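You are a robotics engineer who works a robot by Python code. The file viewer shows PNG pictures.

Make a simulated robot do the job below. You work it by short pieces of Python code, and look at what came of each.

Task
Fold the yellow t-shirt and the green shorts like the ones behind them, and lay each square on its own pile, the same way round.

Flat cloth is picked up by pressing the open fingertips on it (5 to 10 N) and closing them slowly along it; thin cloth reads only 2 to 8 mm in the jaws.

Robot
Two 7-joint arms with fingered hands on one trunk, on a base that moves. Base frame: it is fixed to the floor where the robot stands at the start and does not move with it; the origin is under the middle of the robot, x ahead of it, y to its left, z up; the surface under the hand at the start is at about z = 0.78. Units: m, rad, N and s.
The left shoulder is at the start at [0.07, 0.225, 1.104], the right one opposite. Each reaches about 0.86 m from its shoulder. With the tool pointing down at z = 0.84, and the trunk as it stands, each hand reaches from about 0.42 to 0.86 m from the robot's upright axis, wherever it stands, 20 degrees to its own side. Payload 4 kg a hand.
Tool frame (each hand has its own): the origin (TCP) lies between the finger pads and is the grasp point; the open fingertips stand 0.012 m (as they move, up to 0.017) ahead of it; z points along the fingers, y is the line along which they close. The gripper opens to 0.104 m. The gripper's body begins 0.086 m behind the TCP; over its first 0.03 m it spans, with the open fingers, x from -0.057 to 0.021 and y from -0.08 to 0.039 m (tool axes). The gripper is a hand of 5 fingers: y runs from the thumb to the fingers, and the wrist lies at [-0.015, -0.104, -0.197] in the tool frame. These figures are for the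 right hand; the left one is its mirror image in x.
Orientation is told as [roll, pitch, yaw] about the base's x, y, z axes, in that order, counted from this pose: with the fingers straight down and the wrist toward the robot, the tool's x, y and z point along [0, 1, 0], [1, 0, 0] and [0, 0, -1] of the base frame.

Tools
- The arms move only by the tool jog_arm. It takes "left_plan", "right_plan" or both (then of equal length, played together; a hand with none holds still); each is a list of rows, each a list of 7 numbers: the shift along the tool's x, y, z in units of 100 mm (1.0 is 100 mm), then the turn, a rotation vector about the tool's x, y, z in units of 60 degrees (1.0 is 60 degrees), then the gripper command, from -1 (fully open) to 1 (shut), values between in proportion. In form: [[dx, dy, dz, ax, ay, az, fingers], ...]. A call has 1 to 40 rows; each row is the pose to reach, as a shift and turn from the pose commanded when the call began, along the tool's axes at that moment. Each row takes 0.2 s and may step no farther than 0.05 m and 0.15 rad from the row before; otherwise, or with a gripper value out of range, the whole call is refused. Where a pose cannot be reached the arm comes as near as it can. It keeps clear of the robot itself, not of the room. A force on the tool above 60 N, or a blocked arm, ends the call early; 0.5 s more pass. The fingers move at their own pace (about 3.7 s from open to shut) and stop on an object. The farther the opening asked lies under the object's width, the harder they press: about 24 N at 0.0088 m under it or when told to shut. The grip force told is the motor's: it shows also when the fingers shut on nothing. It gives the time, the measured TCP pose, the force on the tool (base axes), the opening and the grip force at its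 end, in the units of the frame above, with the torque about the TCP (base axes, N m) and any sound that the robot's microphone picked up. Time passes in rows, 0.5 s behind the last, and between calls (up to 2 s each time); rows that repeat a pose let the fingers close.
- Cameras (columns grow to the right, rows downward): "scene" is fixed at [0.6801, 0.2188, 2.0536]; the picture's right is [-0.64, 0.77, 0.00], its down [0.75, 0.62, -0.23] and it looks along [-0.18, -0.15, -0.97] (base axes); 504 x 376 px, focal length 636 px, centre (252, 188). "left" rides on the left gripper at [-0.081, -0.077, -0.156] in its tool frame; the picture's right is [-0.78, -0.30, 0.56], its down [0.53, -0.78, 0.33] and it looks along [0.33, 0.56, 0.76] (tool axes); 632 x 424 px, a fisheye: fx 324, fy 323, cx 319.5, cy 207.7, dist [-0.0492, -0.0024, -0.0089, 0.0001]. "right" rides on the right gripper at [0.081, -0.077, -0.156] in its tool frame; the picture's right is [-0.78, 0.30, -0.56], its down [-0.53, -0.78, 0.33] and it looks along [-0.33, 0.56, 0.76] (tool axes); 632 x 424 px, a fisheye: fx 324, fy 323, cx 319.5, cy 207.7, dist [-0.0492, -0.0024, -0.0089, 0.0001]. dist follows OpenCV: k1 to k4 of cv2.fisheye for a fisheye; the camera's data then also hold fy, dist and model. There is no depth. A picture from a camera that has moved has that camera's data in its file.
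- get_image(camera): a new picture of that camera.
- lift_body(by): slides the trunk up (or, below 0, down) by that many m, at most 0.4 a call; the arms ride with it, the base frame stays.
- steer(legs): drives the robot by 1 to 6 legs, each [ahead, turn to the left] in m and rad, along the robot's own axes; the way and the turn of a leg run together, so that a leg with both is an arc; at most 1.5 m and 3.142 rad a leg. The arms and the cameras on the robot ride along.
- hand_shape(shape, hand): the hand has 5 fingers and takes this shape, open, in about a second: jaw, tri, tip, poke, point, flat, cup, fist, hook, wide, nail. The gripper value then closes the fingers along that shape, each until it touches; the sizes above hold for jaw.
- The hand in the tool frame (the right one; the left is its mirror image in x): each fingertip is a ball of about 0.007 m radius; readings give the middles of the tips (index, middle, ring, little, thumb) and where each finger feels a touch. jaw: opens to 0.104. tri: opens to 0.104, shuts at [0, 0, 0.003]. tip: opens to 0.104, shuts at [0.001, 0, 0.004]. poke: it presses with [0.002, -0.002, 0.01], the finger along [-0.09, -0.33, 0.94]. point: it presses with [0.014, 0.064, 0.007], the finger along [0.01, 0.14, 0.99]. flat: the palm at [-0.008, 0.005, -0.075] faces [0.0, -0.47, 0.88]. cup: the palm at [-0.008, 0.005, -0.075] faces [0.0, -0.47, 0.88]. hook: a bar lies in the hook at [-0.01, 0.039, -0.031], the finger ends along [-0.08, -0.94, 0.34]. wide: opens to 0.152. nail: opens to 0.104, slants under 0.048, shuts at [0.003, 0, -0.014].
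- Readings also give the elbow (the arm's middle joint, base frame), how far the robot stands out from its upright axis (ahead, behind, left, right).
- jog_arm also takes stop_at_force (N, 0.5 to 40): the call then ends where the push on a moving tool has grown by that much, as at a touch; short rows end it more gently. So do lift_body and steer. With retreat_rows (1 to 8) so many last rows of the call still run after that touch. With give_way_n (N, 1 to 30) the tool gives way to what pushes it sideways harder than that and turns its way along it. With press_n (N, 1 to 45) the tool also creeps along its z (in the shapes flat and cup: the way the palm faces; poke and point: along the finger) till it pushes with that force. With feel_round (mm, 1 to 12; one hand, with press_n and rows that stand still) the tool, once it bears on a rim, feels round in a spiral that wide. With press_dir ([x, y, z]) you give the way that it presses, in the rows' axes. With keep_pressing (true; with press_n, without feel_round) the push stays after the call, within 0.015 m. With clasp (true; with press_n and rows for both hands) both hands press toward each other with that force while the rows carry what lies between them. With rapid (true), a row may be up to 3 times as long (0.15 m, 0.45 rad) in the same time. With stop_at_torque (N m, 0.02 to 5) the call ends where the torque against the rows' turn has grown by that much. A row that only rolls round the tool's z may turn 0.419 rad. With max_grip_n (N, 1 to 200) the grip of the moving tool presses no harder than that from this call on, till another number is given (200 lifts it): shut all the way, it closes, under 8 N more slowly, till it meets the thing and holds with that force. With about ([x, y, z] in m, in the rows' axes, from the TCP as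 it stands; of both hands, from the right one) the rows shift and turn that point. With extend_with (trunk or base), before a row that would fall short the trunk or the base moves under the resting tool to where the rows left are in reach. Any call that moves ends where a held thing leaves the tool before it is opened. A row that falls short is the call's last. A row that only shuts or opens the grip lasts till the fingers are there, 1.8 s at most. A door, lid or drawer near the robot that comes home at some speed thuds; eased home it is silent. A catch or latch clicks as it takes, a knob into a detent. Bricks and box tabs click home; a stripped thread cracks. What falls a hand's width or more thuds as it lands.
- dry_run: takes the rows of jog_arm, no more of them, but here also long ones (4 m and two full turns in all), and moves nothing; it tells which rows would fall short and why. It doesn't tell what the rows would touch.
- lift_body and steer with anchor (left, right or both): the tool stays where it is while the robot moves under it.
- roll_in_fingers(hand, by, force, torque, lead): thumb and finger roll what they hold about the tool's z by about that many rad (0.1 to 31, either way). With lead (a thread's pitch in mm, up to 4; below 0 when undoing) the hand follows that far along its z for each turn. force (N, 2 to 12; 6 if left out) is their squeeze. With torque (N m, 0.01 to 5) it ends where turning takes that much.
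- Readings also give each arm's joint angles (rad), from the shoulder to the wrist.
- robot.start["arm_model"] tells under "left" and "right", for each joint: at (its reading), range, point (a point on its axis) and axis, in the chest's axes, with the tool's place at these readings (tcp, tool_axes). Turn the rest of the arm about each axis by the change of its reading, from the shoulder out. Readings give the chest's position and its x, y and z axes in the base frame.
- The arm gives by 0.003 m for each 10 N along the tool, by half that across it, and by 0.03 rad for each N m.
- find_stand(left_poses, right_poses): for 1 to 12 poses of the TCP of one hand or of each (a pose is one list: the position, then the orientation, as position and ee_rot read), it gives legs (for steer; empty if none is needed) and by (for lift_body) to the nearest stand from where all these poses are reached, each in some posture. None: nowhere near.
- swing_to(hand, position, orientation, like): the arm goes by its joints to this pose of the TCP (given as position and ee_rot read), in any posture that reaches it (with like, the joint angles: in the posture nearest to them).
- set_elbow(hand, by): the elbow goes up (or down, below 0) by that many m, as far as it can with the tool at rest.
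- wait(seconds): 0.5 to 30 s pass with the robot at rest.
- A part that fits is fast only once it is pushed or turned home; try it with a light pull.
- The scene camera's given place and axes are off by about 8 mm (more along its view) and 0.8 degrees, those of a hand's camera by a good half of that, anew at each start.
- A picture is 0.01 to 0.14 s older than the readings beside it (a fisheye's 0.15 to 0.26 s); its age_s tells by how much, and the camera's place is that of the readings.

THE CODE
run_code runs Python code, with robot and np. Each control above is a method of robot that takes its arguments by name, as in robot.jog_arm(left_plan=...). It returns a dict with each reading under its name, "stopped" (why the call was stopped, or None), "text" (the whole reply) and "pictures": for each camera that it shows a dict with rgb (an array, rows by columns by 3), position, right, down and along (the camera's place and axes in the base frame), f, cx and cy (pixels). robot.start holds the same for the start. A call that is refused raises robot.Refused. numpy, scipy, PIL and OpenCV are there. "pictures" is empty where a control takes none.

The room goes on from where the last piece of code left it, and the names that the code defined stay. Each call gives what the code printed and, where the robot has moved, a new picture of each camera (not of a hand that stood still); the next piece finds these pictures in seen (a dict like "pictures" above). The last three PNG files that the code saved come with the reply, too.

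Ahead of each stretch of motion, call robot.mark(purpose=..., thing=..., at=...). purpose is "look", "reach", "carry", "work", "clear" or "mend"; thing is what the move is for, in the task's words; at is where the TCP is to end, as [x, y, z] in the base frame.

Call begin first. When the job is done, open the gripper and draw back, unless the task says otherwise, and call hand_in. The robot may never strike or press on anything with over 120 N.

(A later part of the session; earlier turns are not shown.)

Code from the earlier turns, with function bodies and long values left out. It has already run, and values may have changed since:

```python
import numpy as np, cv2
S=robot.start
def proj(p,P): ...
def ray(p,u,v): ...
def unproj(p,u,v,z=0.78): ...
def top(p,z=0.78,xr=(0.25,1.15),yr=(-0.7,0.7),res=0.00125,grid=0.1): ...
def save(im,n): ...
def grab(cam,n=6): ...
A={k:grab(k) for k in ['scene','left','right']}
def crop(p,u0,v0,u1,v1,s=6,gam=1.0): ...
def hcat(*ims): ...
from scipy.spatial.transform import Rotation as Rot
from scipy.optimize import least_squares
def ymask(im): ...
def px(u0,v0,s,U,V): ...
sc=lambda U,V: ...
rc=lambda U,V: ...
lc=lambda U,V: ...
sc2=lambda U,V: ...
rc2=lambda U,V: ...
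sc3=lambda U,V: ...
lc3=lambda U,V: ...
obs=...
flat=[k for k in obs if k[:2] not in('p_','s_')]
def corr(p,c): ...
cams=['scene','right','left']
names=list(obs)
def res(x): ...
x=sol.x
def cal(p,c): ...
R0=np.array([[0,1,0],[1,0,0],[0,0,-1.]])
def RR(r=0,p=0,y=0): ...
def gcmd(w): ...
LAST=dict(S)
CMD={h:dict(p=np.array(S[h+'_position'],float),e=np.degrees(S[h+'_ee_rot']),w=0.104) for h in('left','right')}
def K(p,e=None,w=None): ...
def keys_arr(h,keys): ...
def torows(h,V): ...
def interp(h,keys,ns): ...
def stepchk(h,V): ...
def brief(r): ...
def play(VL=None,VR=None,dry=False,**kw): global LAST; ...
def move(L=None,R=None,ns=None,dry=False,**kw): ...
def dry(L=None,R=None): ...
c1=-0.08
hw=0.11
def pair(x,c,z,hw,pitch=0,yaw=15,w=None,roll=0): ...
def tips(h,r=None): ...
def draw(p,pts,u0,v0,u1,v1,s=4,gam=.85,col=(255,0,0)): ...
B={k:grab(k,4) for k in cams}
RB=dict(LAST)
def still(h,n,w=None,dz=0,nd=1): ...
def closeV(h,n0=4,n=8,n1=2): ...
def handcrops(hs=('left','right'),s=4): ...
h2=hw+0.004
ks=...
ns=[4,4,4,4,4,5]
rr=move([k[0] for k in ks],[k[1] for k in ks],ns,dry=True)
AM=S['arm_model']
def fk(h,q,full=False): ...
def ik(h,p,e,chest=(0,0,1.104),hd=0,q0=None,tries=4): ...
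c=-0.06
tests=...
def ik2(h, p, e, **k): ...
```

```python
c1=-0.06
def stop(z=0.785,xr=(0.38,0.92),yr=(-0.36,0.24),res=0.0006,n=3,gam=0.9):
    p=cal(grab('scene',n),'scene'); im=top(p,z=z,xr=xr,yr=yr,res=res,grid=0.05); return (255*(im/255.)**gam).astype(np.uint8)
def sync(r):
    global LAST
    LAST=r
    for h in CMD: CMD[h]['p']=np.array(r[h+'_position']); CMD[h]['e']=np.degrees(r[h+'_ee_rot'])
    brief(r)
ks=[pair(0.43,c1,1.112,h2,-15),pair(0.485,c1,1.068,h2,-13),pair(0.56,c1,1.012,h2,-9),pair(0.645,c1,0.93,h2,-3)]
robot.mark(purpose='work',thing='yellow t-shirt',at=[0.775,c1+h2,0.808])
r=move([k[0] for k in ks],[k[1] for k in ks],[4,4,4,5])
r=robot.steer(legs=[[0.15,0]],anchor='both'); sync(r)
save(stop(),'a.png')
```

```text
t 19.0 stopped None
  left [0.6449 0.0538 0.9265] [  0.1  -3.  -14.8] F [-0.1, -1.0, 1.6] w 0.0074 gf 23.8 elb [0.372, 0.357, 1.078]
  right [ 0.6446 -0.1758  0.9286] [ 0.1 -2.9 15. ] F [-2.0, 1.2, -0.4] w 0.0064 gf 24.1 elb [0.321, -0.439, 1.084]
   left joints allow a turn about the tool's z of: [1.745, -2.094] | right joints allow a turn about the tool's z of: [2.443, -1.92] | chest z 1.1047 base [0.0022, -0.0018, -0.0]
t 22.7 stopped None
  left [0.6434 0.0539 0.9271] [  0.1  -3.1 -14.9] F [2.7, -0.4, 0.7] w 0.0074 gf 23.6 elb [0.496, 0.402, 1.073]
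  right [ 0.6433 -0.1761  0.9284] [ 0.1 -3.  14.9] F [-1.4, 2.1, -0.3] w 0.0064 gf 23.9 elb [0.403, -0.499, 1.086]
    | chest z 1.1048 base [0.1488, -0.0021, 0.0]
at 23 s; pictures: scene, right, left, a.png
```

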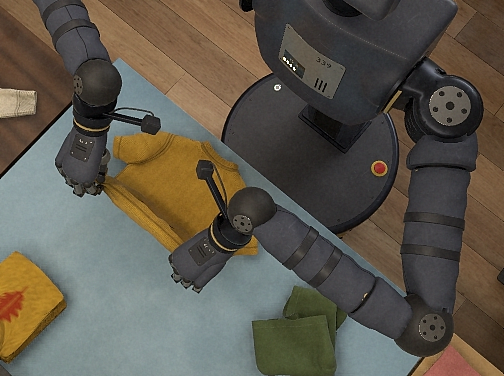

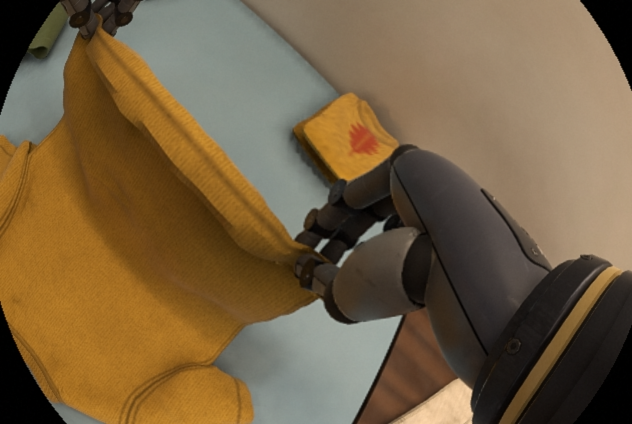

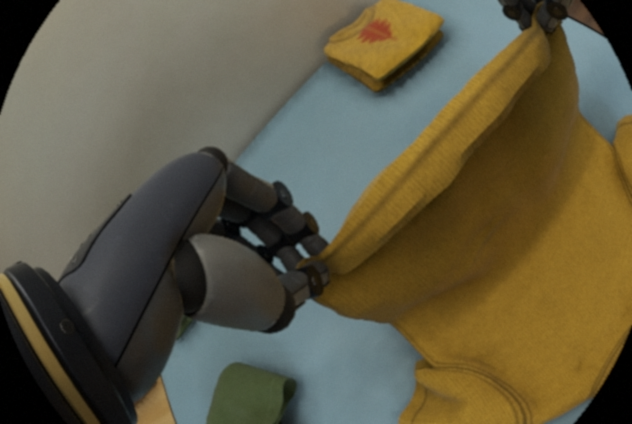

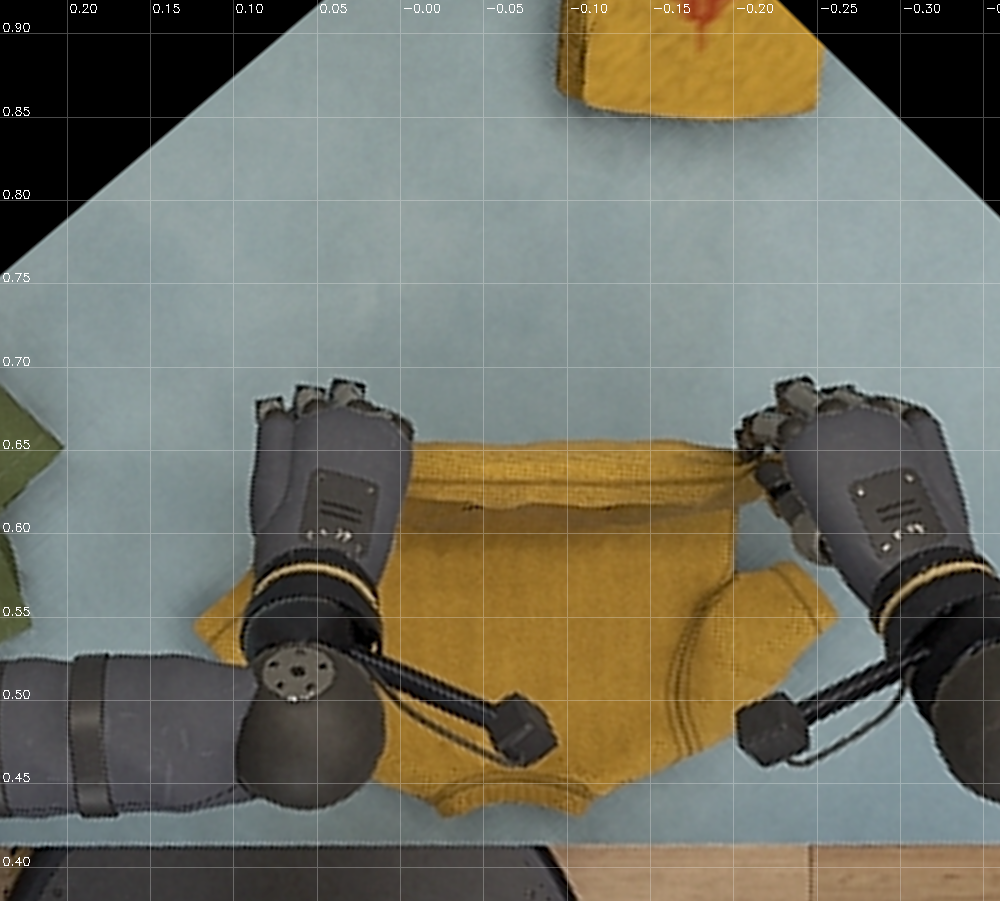

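```python
ks=[pair(0.725,c1,0.86,h2,8),pair(0.785,c1,0.812,h2,20)]
rr=move([k[0] for k in ks],[k[1] for k in ks],[4,6],dry=True)
if 'every row is in reach' in rr['text']:
    r=move([k[0] for k in ks],[k[1] for k in ks],[4,6])
    robot.mark(purpose='clear',thing='yellow t-shirt',at=[0.80,c1+h2,0.812])
    ks=[pair(0.795,c1,0.812,h2,20,w=0.035)]
    r=move([k[0] for k in ks],[k[1] for k in ks],[6])
    save(stop(),'a.png'); save(handcrops(),'b.png')
```

```text
{'left': (np.float64(0.035), 0.064), 'right': (np.float64(0.036), 0.063)}
every row is in reach
left fingertips at the last pose, as now bent (base frame): [[0.793, 0.046, 0.805], [0.796, 0.062, 0.806], [0.798, 0.078, 0.809], [0.808, 0.091, 0.82], [0.782, 0.054, 0.813]]
right fingertips at the last pose, as now bent (base frame): [[0.793, -0.165, 0.804], [0.798, -0.182, 0.804], [0.798, -0.199, 0.81], [0.808, -0.211, 0.821], [0.783, -0.173, 0.813]]
t 25.1 stopped None
  left [0.7849 0.0537 0.8115] [  0.1  19.8 -15.1] F [0.0, -0.4, 0.9] w 0.0064 gf 23.6 elb [0.536, 0.293, 1.041]
  right [ 0.7845 -0.1735  0.812 ] [-0.2 19.9 15.1] F [-2.1, 3.3, 0.7] w 0.0061 gf 24.3 elb [0.507, -0.378, 1.05]
   left joints allow a turn about the tool's z of: [1.047, -1.222] | right joints allow a turn about the tool's z of: [1.745, -1.047] | chest z 1.1042 base [0.1488, -0.0021, 0.0]
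t 27.0 stopped None
  left [0.7954 0.0538 0.812 ] [  0.1  19.8 -15.1] F [-0.3, 0.0, 0.0] w 0.0358 gf 0.1 elb [0.538, 0.284, 1.042]
  right [ 0.7955 -0.1739  0.8119] [-0.2 19.8 15. ] F [-1.6, 0.7, 0.4] w 0.0346 gf 0.0 elb [0.511, -0.369, 1.05]
   left joints allow a turn about the tool's z of: [0.873, -1.222] | right joints allow a turn about the tool's z of: [1.571, -1.047] | chest z 1.1042 base [0.1488, -0.0021, 0.0]
   right_touch: [-, [-0.0131, 0.0576, -0.0297], -, -, -]
at 28 s; pictures: scene, right, left, a.png, b.png
```

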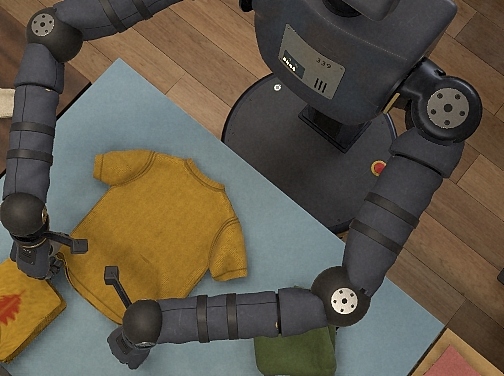

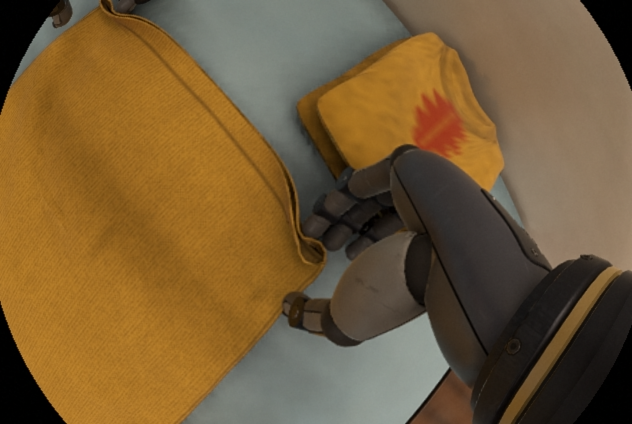

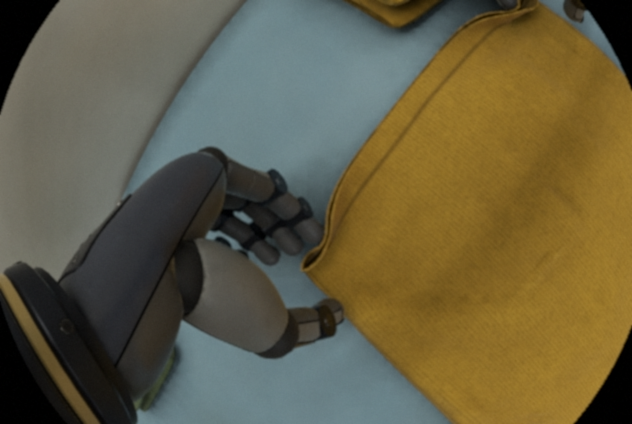

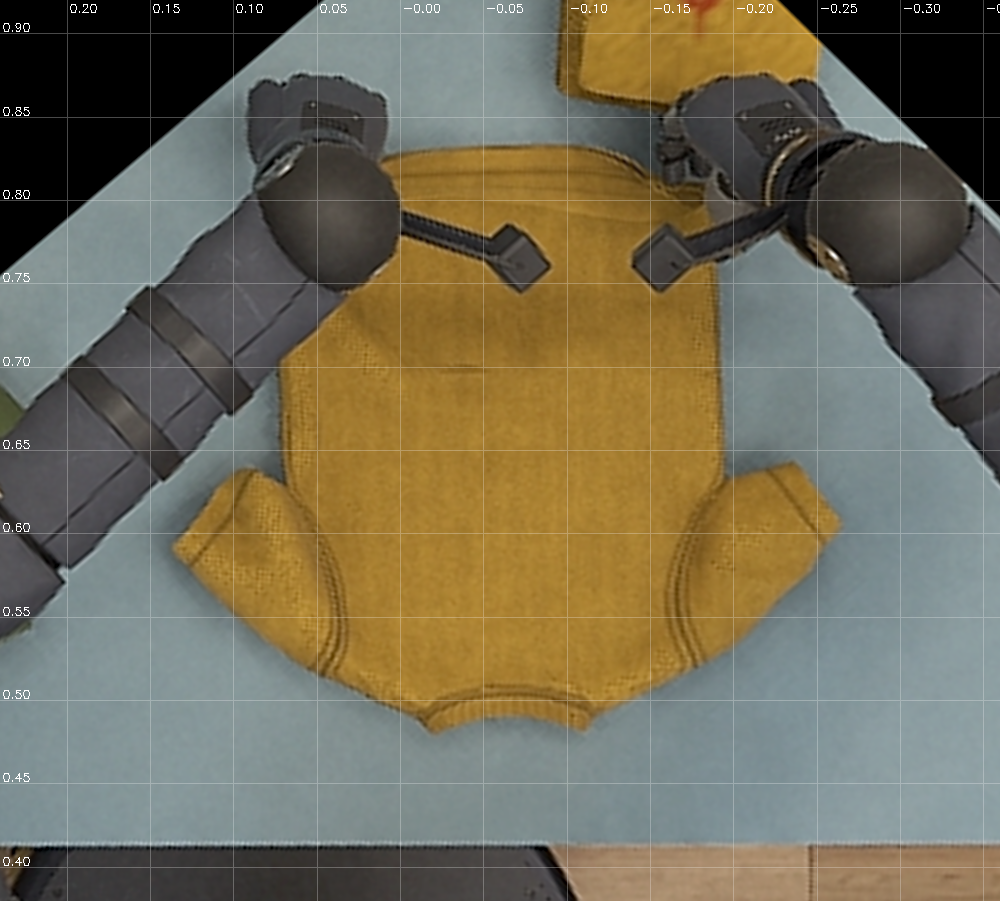

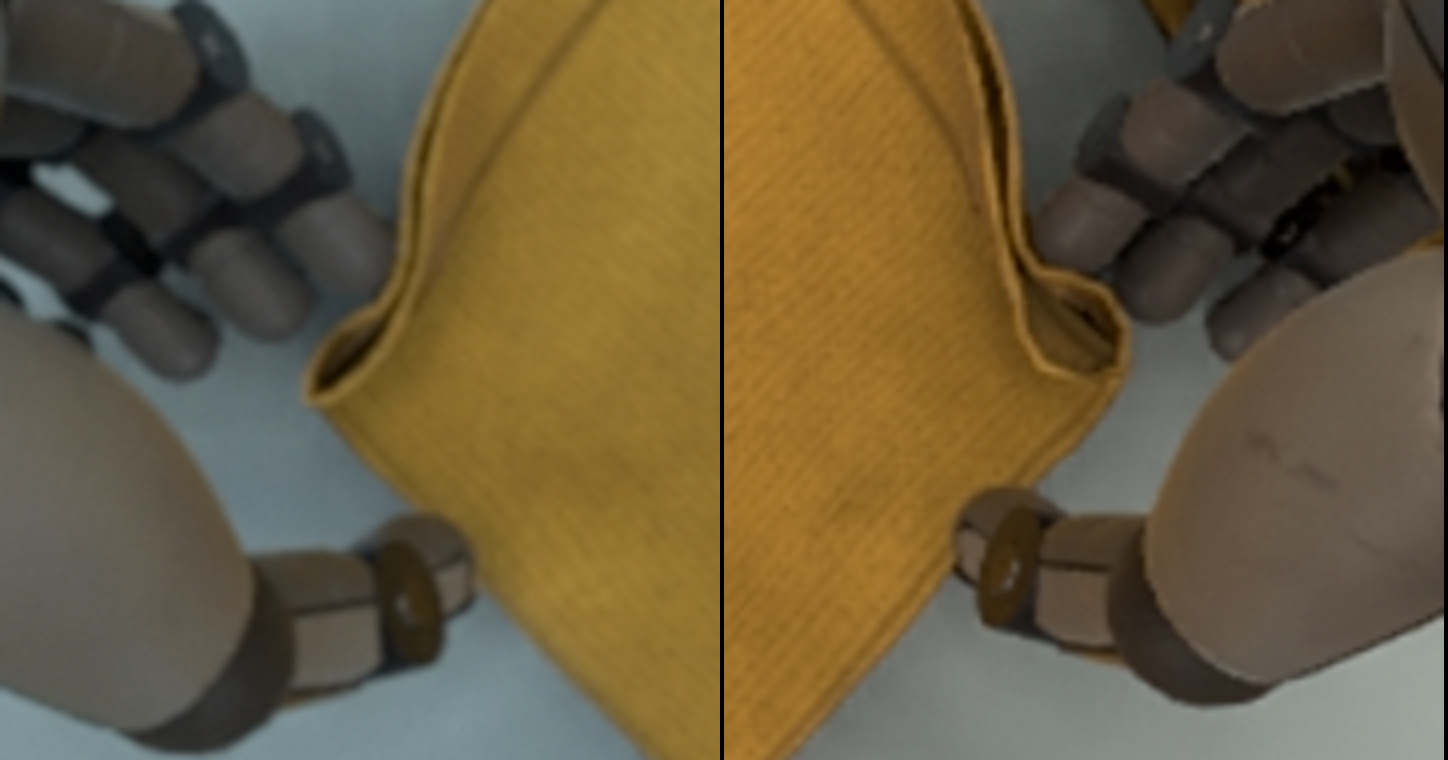

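```python
L=[K([0.797,0.058,0.865],[0,12,-17]),K([0.68,-0.08,0.90],[0,3,-38]),K([0.595,-0.228,0.86],[0,0,-53],0.034)]
R=[K([0.795,-0.178,0.865],[0,12,18]),K([0.785,-0.175,0.89],[0,3,58]),K([0.785,-0.165,0.86],[0,0,90],0.03)]
rr=move(L,R,[4,7,7],dry=True)
if 'every row is in reach' in rr['text']:
    robot.mark(purpose='reach',thing='yellow t-shirt',at=[0.595,-0.228,0.795])
    r=move(L,R,[4,7,7])
    save(stop(),'a.png')
    def htop(h,z=0.785,xr=(0.42,0.90),yr=(-0.32,0.16),res=0.0007,n=3,gam=.9):
        im=top(cal(grab(h,n),h),z=z,xr=xr,yr=yr,res=res,grid=0.05); return (255*(im/255.)**gam).astype(np.uint8)
    save(hcat(htop('left'),htop('right')),'b.png')
```

```text
{'left': (np.float64(0.035), 0.069), 'right': (np.float64(0.018), 0.127)}
every row is in reach
left fingertips at the last pose, as now bent (base frame): [[0.605, -0.251, 0.856], [0.619, -0.241, 0.856], [0.632, -0.231, 0.86], [0.646, -0.224, 0.872], [0.579, -0.207, 0.857]]
right fingertips at the last pose, as now bent (base frame): [[0.779, -0.14, 0.856], [0.796, -0.14, 0.855], [0.812, -0.14, 0.86], [0.828, -0.138, 0.872], [0.785, -0.19, 0.857]]
t 31.7 stopped None
  left [ 0.5952 -0.2283  0.8598] [  0.1   0.1 -52.9] F [2.5, 1.6, 0.6] w 0.0358 gf 0.0 elb [0.539, 0.174, 1.04]
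  right [ 0.7853 -0.165   0.8595] [-0.1  0.1 90.2] F [-0.2, 1.9, -0.2] w 0.0307 gf 0.1 elb [0.508, -0.373, 1.043]
   left joints allow a turn about the tool's z of: [1.396, -0.873] | right joints allow a turn about the tool's z of: [3.316, -0.524] | chest z 1.1057 base [0.1488, -0.0021, 0.0]
at 32 s; pictures: scene, right, left, a.png, b.png
```

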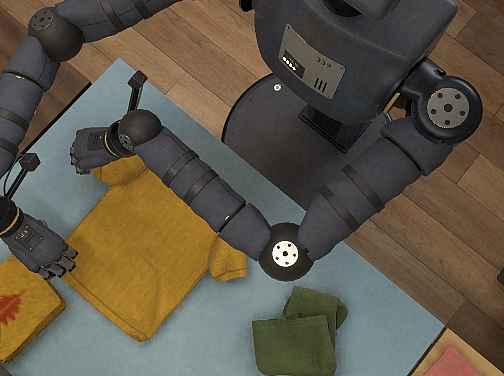

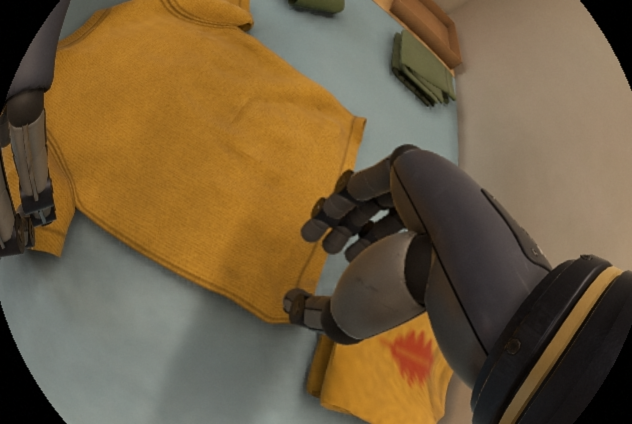

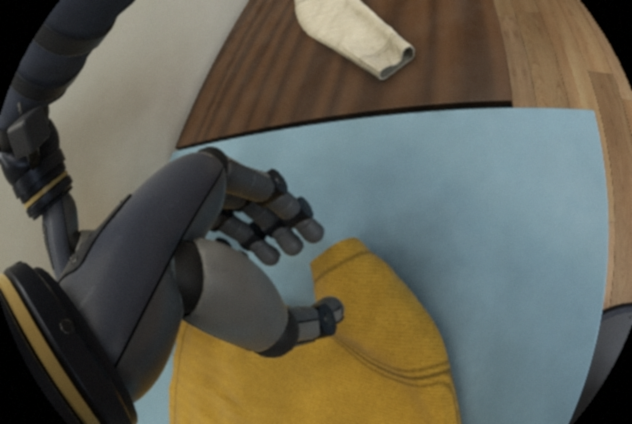

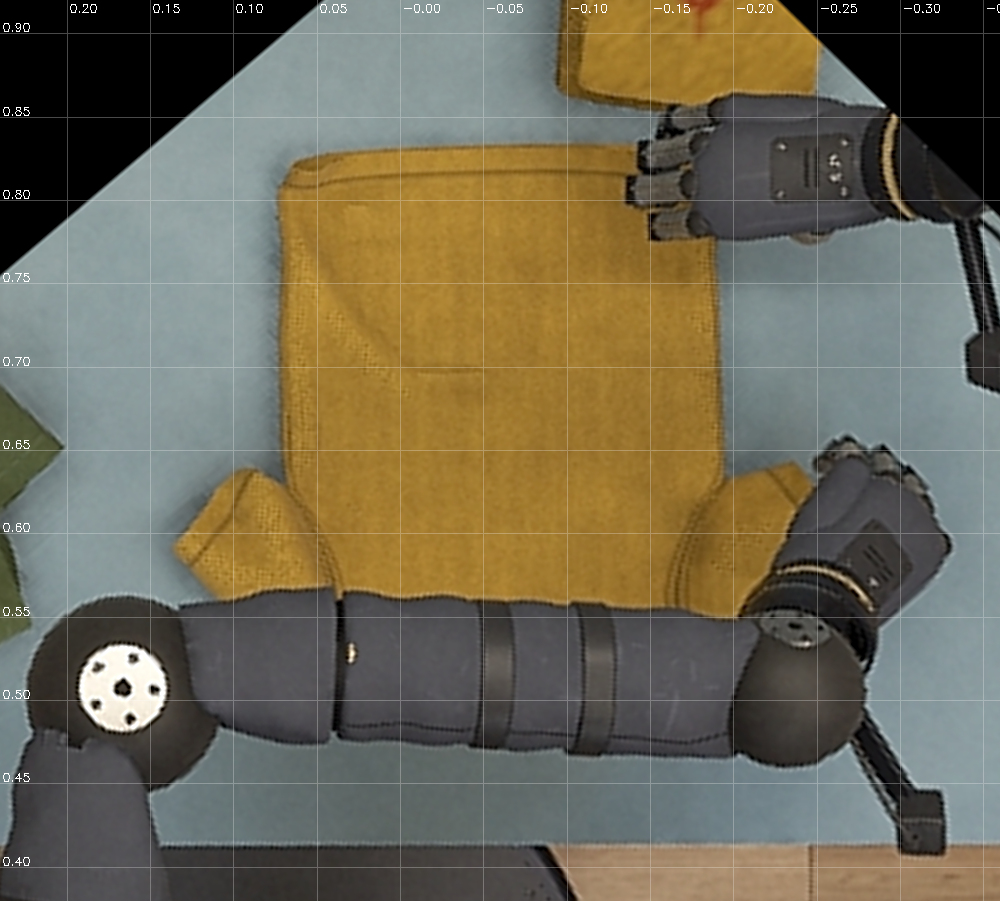

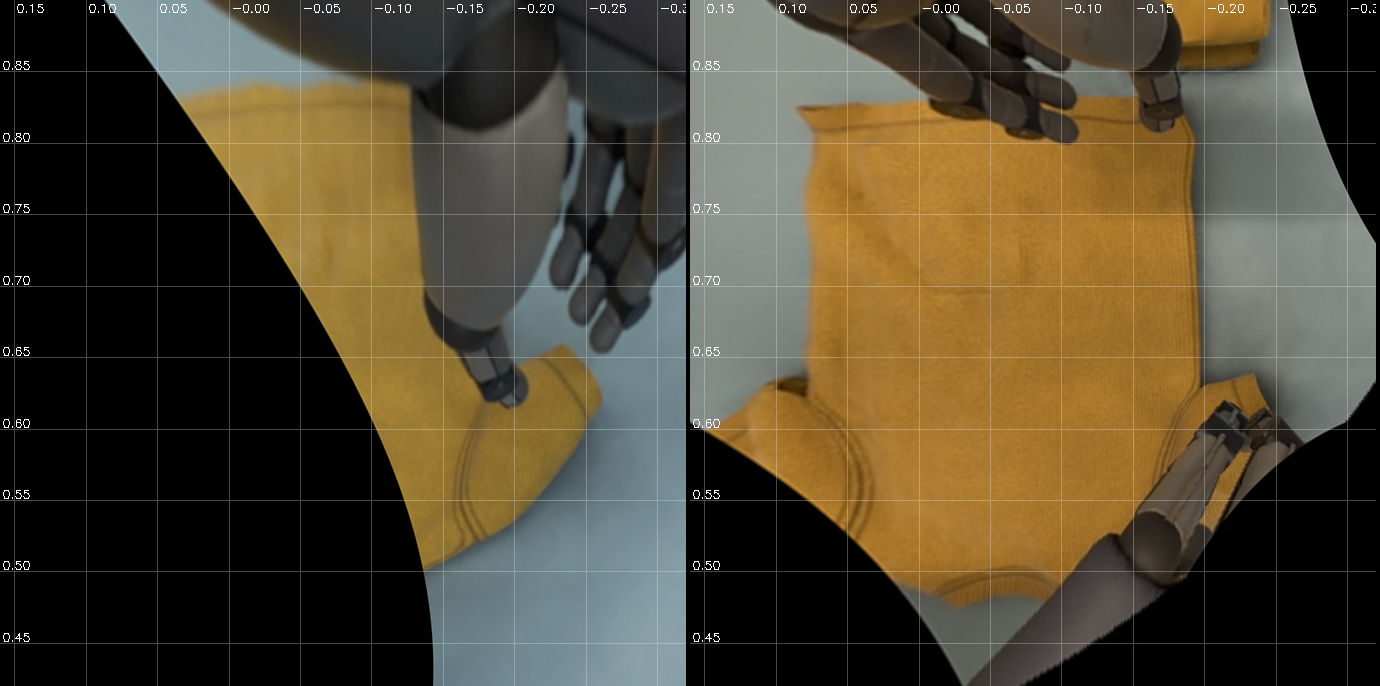

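```python
def fromtop(p,U,V,z,x1,y1,res): return tuple(proj(p,np.array([x1-V*res,y1-U*res,z])))
tl=lambda U,V:fromtop(cal(B['left'],'left'),U,V,0.785,0.82,0.06,0.0006); tr=lambda U,V:fromtop(cal(B['right'],'right'),U,V,0.785,0.82,0.06,0.0006)
OB=[(k,c,A[c],uv,0.6 if k in flat else 1.2) for k in obs for c,uv in obs[k].items()]
for k,uv in dict(neckL=tl(249,43),neckR=tl(405,37),stem=tl(329,269),hemL=px(235,180,4,425,606),hemR=tl(555,635),shL=tl(140,92)).items(): OB.append((k,'left',B['left'],uv,0.9))
for k,uv in dict(neckL=tr(250,42),neckR=tr(403,37),stem=tr(330,269),hemL=tr(107,637),hemR=px(235,180,4,893-644,600),shR=tr(522,93)).items(): OB.append((k,'right',B['right'],uv,0.9))
FT=[]
nomT={'right':np.array([[0.0058,0.0245,0.0038],[-0.0108,0.025,0.004],[-0.027,0.026,0.0003]]),'left':np.array([[-0.0062,0.0245,0.0038],[0.0106,0.025,0.004],[0.027,0.026,0.0003]])}
for h,uvs in(('left',[(310,218),(230,262),(137,297)]),('right',[(309,198),(393,245),(483,282)])):
    T=np.array(RB[h+'_position'])+nomT[h]@RR(*np.degrees(RB[h+'_ee_rot'])).T
    for P,uv in zip(T,uvs): FT.append((h,B[h],P,px(235,180,4,*uv)))
def res(x):
    r=[]; cc={c:x[6*i:6*i+6] for i,c in enumerate(cams)}; cache={}
    def g(c,p):
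        if id(p) not in cache: cache[id(p)]=corr(p,cc[c])
        return cache[id(p)]
    for k,c,p,uv,sg in OB:
        j=names.index(k); r+=list((proj(g(c,p),x[18+3*j:21+3*j])-uv)/sg)
    for c,p,P,uv in FT: r+=list((proj(g(c,p),P)-uv)/1.5)
    for j,k in enumerate(names):
        if k in flat: r.append((x[20+3*j]-0.784)/0.002)
    r+=list(x[0:3]/np.array([.005,.005,.01]))+list(x[3:6]/np.radians(.5))
    for i in (1,2): r+=list(x[6*i:6*i+3]/.003)+list(x[6*i+3:6*i+6]/np.radians(.3))
    return np.array(r)
sol=least_squares(res,x,loss='soft_l1'); x=sol.x; print(sol.cost)
CAL={c:x[6*i:6*i+6].copy() for i,c in enumerate(cams)}
for c in cams: print(c,(CAL[c][:3]*1000).round(1),np.degrees(CAL[c][3:]).round(2))
for j,k in enumerate(names): print(k,x[18+3*j:21+3*j].round(4))
def tri(*ob):
    M=np.zeros((3,3)); b=np.zeros(3)
    for p,uv in ob:
        d=ray(p,*uv); Pm=np.eye(3)-np.outer(d,d); M+=Pm; b+=Pm@p['position']
    P=np.linalg.solve(M,b); return P.round(4),[np.round(proj(p,P)-uv,1).tolist() for p,uv in ob]
D={k:cal(grab(k,4),k) for k in cams}
save(hcat(crop(D['left'],290,220,480,424,4,.8),crop(D['right'],0,130,110,280,5,.8)),'a.png')
save(hcat(crop(D['right'],140,0,280,60,6,.8),crop(D['right'],380,15,470,115,6,.7)),'b.png')
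```

```text
29.948813916072986
scene [-1.3 -0.2 -0.9] [-0.01 -0.04 -0.74]
right [2.2 0.7 2.9] [-0.27  0.33  0.02]
left [ 4.  -1.6  8.7] [-0.09  0.14  0.18]
hemL [ 0.4406 -0.0062  0.7817]
hemR [ 0.4407 -0.2751  0.7843]
slLtop [0.7022 0.0765 0.7841]
slLbot [0.6293 0.03   0.7848]
slRtop [ 0.7034 -0.3561  0.7852]
slRbot [ 0.6286 -0.3106  0.7849]
neckL [ 0.7955 -0.0924  0.7825]
neckR [ 0.7957 -0.1862  0.783 ]
shL [ 0.7608 -0.0277  0.7832]
shR [ 0.7587 -0.2536  0.7849]
stem [ 0.6534 -0.1413  0.7868]
pitL [ 0.6423 -0.0033  0.7843]
pitR [ 0.6448 -0.2751  0.7836]
p_stem [ 0.8852 -0.173   0.8159]
p_nl [ 0.8558 -0.106   0.8134]
p_nr [ 0.8526 -0.2431  0.811 ]
p_nl_low [ 0.8669 -0.0977  0.7889]
s_a [0.5557 0.2975 0.8251]
s_b [0.6535 0.1992 0.7997]
s_c [0.5465 0.2193 0.7912]
at 32 s; pictures: a.png, b.png
```

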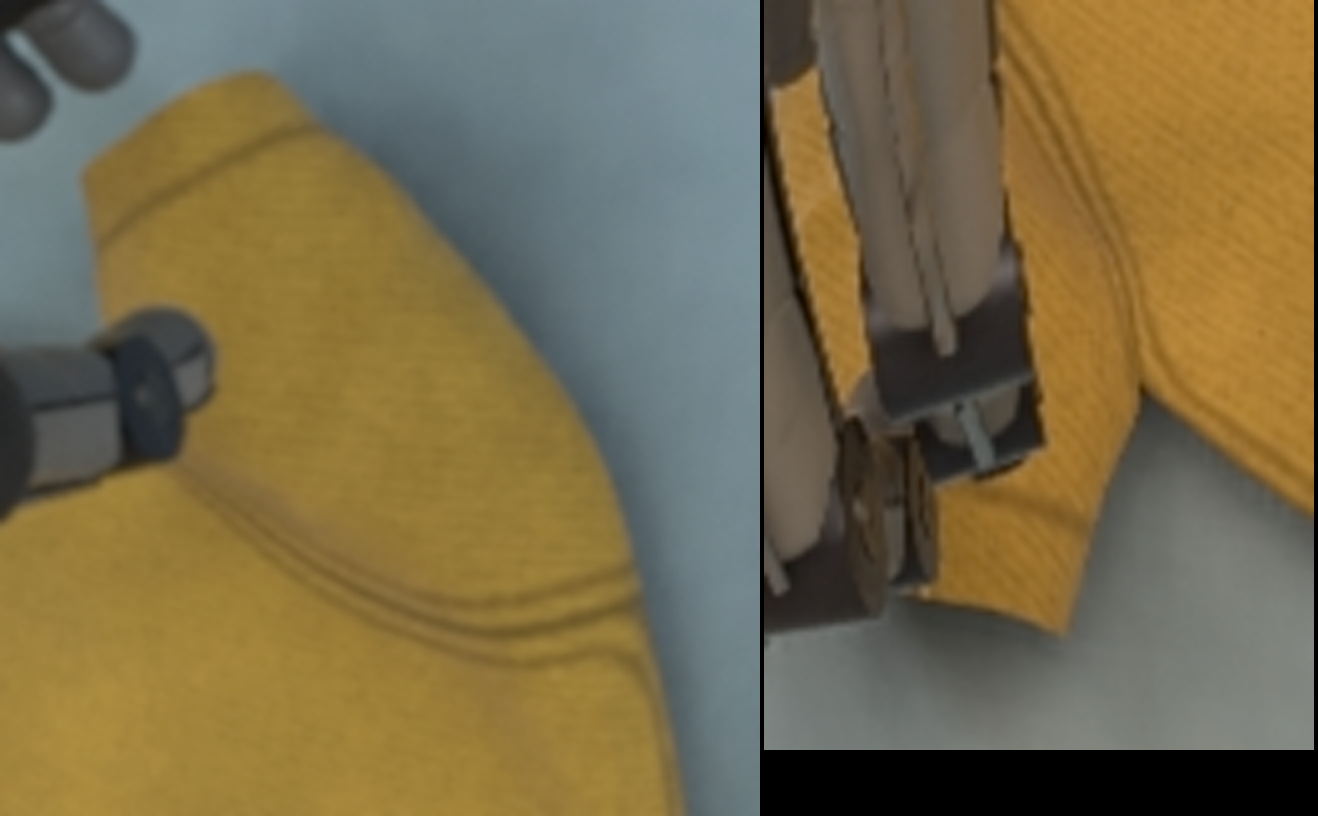

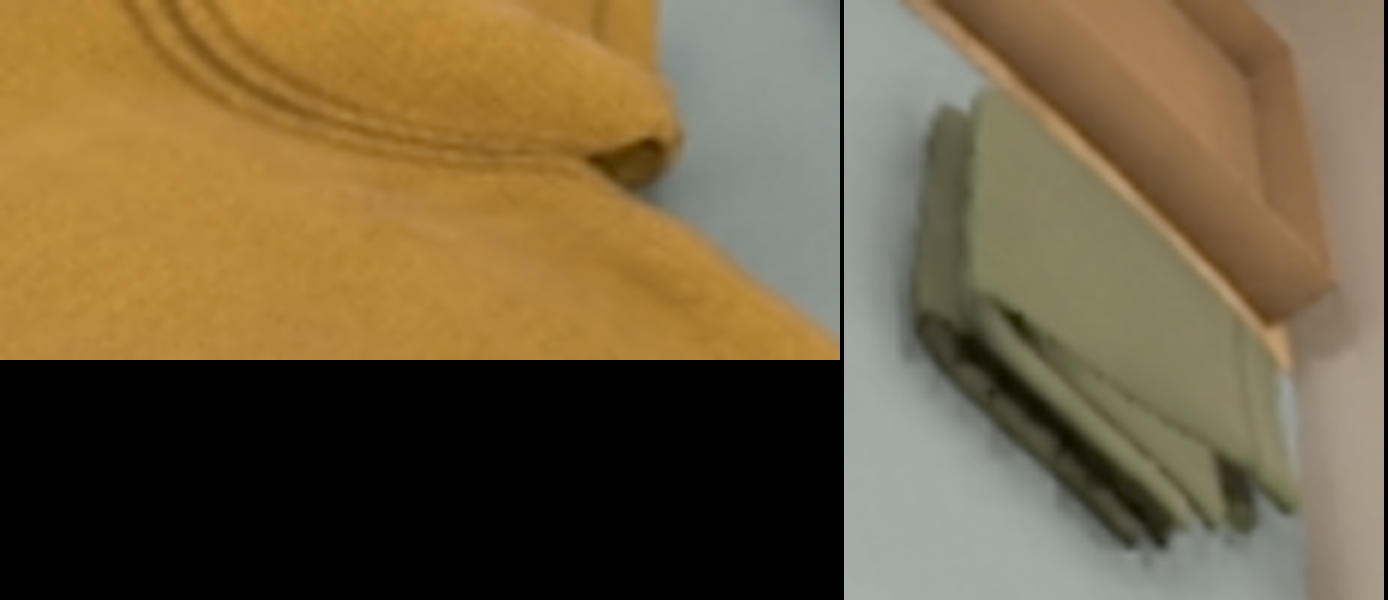

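```python
save(crop(D['scene'],80,135,170,210,10,.8),'a.png')
print(tri((D['left'],px(290,220,4,85,175)),(D['right'],px(0,130,5,299,634))))
for z in(0.785,0.80,0.815): print(z,unproj(D['left'],*px(290,220,4,262,72),z),unproj(D['left'],*px(290,220,4,85,175),z), unproj(D['scene'],97,154,z),unproj(D['scene'],94,176,z))
save(hcat(top(D['scene'],z=0.785,xr=(0.42,0.90),yr=(-0.32,0.16),res=0.0007,grid=0.05),top(D['right'],z=0.785,xr=(0.42,0.90),yr=(-0.32,0.16),res=0.0007,grid=0.05)),'b.png')
```

```text
(array([ 0.6454, -0.2349,  0.7977]), [[-1.0, 2.9], [-1.9, 2.9]])
0.785 [ 0.61715579 -0.26527735  0.785     ] [ 0.65474363 -0.23841448  0.785     ] [ 0.60416508 -0.26634527  0.785     ] [ 0.64233102 -0.23847811  0.785     ]
0.8 [ 0.60826324 -0.26222708  0.8       ] [ 0.64330951 -0.2371806   0.8       ] [ 0.60507225 -0.26062426  0.8       ] [ 0.64278724 -0.23308636  0.8       ]
0.815 [ 0.5993707  -0.25917682  0.815     ] [ 0.6318754  -0.23594671  0.815     ] [ 0.60597942 -0.25490325  0.815     ] [ 0.64324347 -0.22769461  0.815     ]
at 32 s; pictures: a.png, b.png
```

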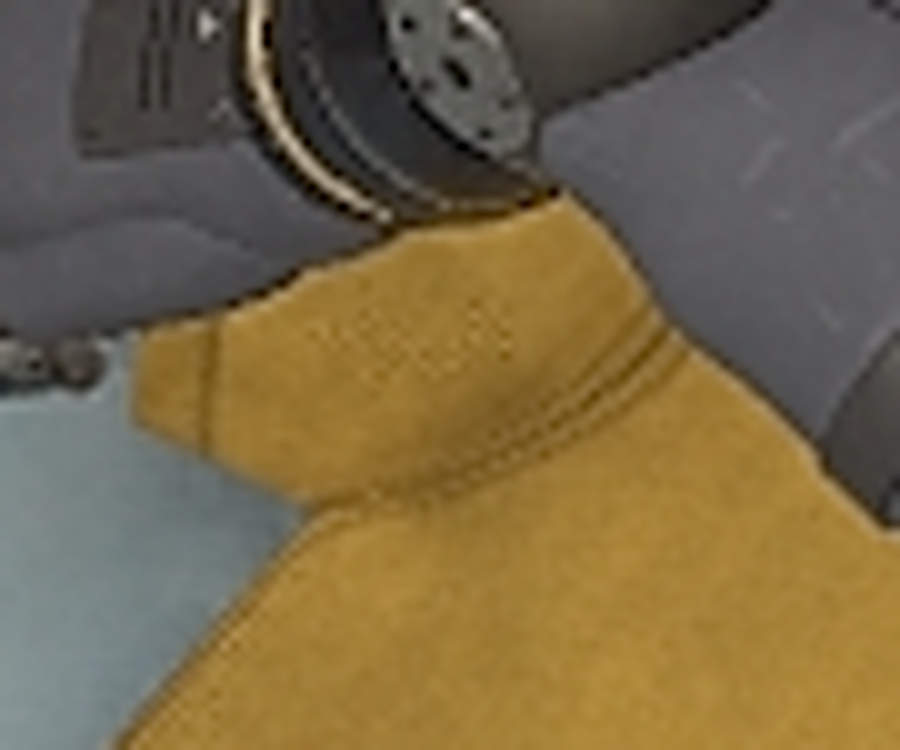

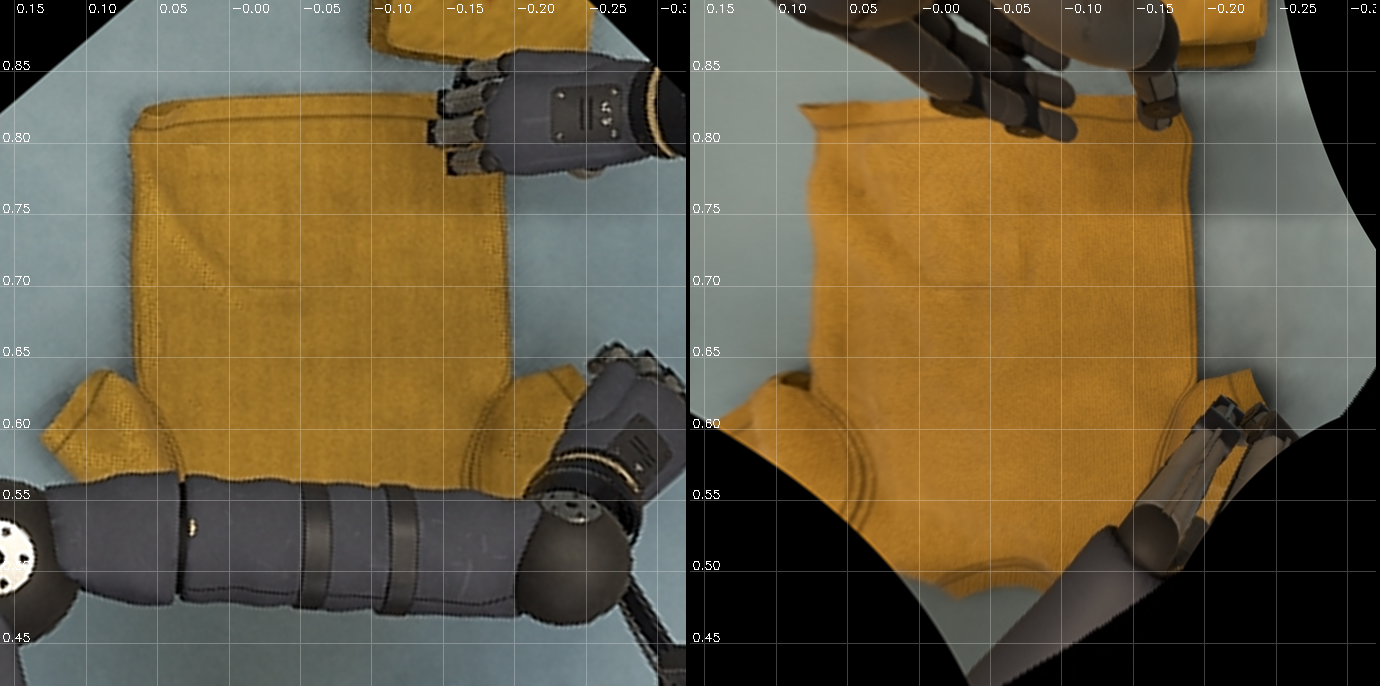

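```python
r=move([K([0.597,-0.229,0.798],[0,0,-56],0.034)],[K([0.786,-0.169,0.798],[0,0,90],0.03)],[5])
save(handcrops(),'a.png')
r=play(closeV('left',5,6,2),closeV('right',5,6,2),press_n=8)
save(handcrops(),'b.png'); save(stop(),'c.png')
```

```text
t 33.1 stopped None
  left [ 0.5969 -0.2289  0.7975] [  0.1   0.3 -55.7] F [1.0, 0.9, 1.9] w 0.0358 gf 0.1 elb [0.53, 0.175, 1.005]
  right [ 0.7864 -0.1687  0.7975] [-0.1  0.1 90.1] F [-1.2, 1.6, 0.8] w 0.0307 gf 0.0 elb [0.504, -0.364, 1.014]
   left joints allow a turn about the tool's z of: [1.222, -0.873] | right joints allow a turn about the tool's z of: [3.142, -0.524] | chest z 1.1057 base [0.1488, -0.0021, 0.0]
t 36.8 stopped None
  left [ 0.5956 -0.2298  0.7919] [  0.   -0.5 -56.3] F [2.6, 0.2, 7.9] w 0.0058 gf 24.1 elb [0.528, 0.176, 1.0]
  right [ 0.7858 -0.1674  0.7929] [-0.3 -0.3 90. ] F [-2.5, 1.5, 7.9] w 0.0054 gf 23.9 elb [0.504, -0.361, 1.01]
   left joints allow a turn about the tool's z of: [1.222, -0.873] | right joints allow a turn about the tool's z of: [2.967, -0.349] | chest z 1.1057 base [0.1488, -0.0021, 0.0]
at 38 s; pictures: scene, right, left, a.png, b.png, c.png
```

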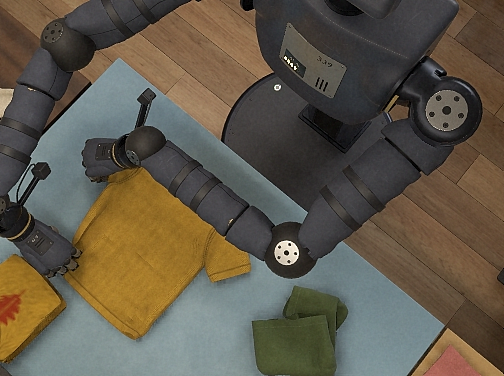

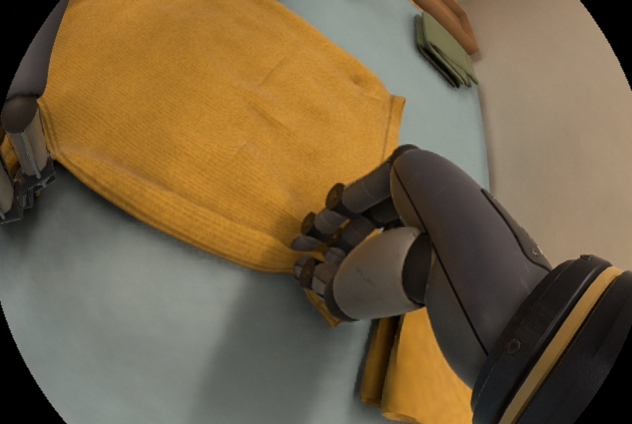

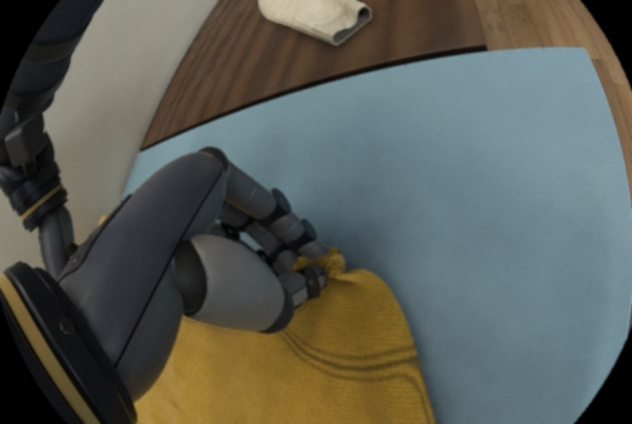

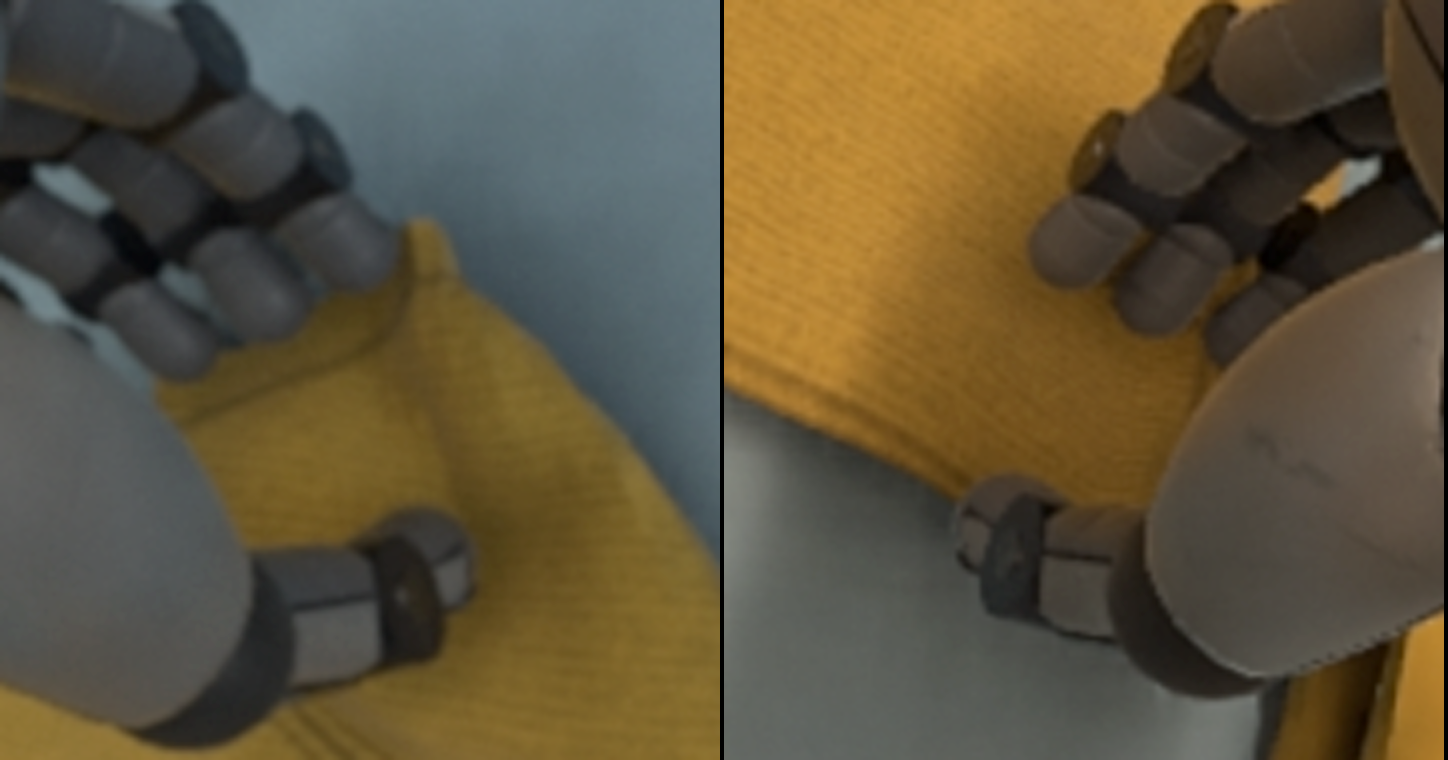

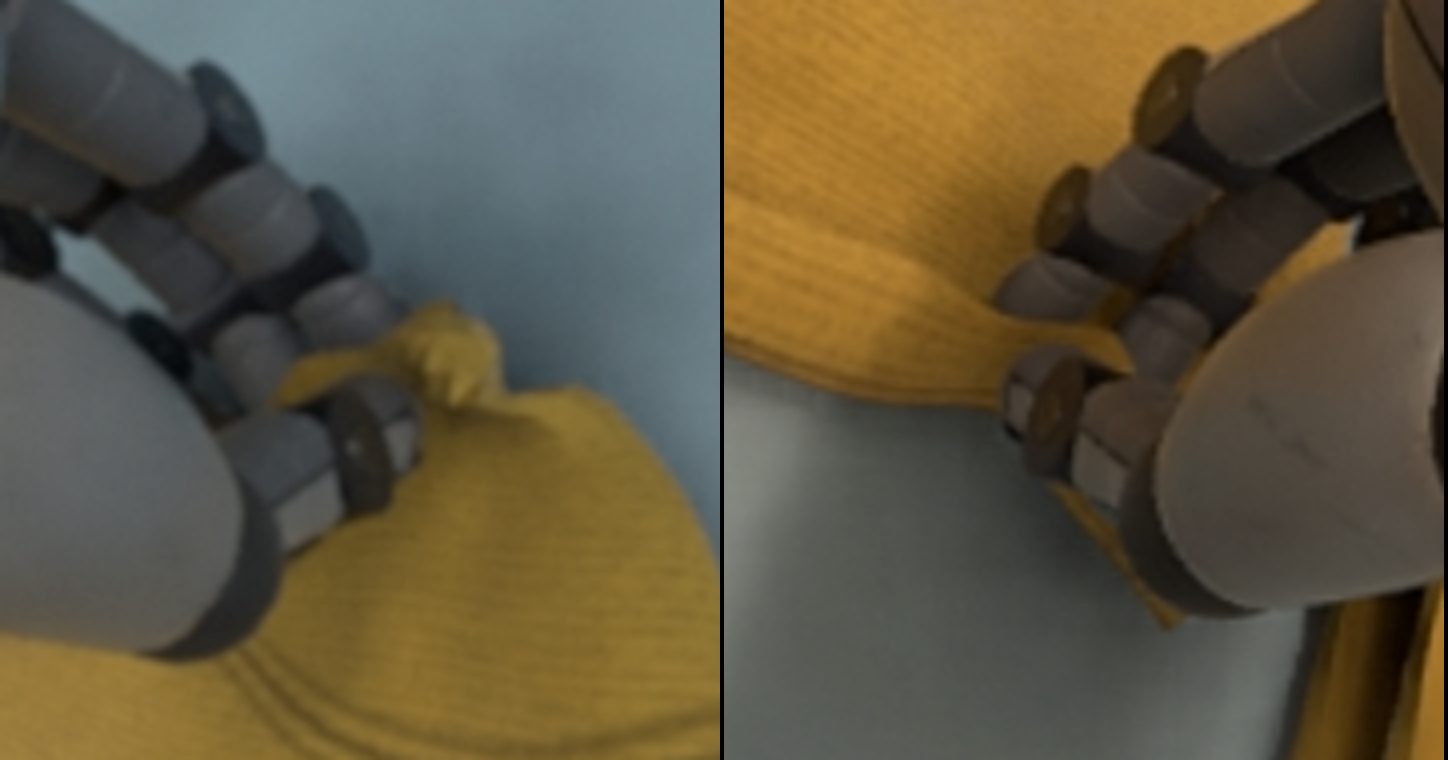

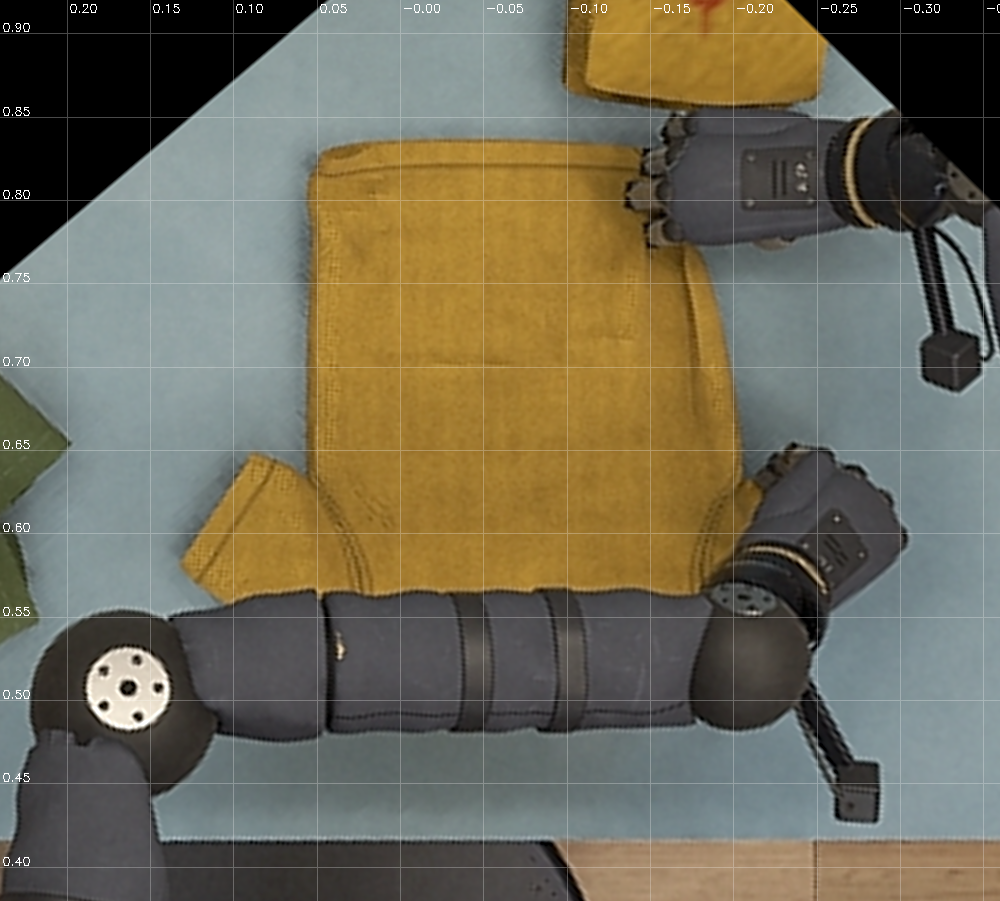

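```python
L=[K([0.592,-0.212,0.832],[0,-3,-66]),K([0.587,-0.155,0.856],[0,-10,-88]),K([0.585,-0.105,0.838],[0,-16,-106]),K([0.585,-0.083,0.813],[0,-20,-114])]
R=[K([0.786,-0.164,0.812],[0,4,90]),K([0.786,-0.15,0.822],[0,12,90]),K([0.786,-0.135,0.819],[0,20,90]),K([0.786,-0.128,0.813],[0,24,90])]
rr=move(L,R,[4,4,4,4],dry=True)
if 'every row is in reach' in rr['text']:
    robot.mark(purpose='work',thing='yellow t-shirt',at=[0.585,-0.083,0.813])
    r=move(L,R,[4,4,4,4])
    save(stop(),'a.png'); save(hcat(htop('left',z=0.79),htop('right',z=0.79)),'b.png')
```

```text
{'left': (np.float64(0.018), 0.113), 'right': (np.float64(0.007), 0.039)}
every row is in reach
left fingertips at the last pose, as now bent (base frame): [[0.579, -0.091, 0.81], [0.593, -0.094, 0.81], [0.61, -0.097, 0.811], [0.624, -0.101, 0.823], [0.589, -0.081, 0.808]]
right fingertips at the last pose, as now bent (base frame): [[0.778, -0.122, 0.801], [0.797, -0.125, 0.804], [0.813, -0.128, 0.809], [0.828, -0.121, 0.819], [0.784, -0.133, 0.81]]
t 42.0 stopped None
  left [ 0.587  -0.0823  0.8098] [  -0.3  -20.2 -113.9] F [1.5, -0.4, 1.4] w 0.0026 gf 23.8 elb [0.498, 0.323, 0.957]
  right [ 0.7865 -0.1294  0.8093] [-0.1 23.9 90.1] F [-1.7, 1.2, 1.2] w 0.0006 gf 24.0 elb [0.534, -0.304, 1.046]
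   left joints allow a turn about the tool's z of: [2.269, -0.698] | right joints allow a turn about the tool's z of: [1.92, -0.349] | chest z 1.1048 base [0.1488, -0.0021, 0.0]
at 44 s; pictures: scene, right, left, a.png, b.png
```

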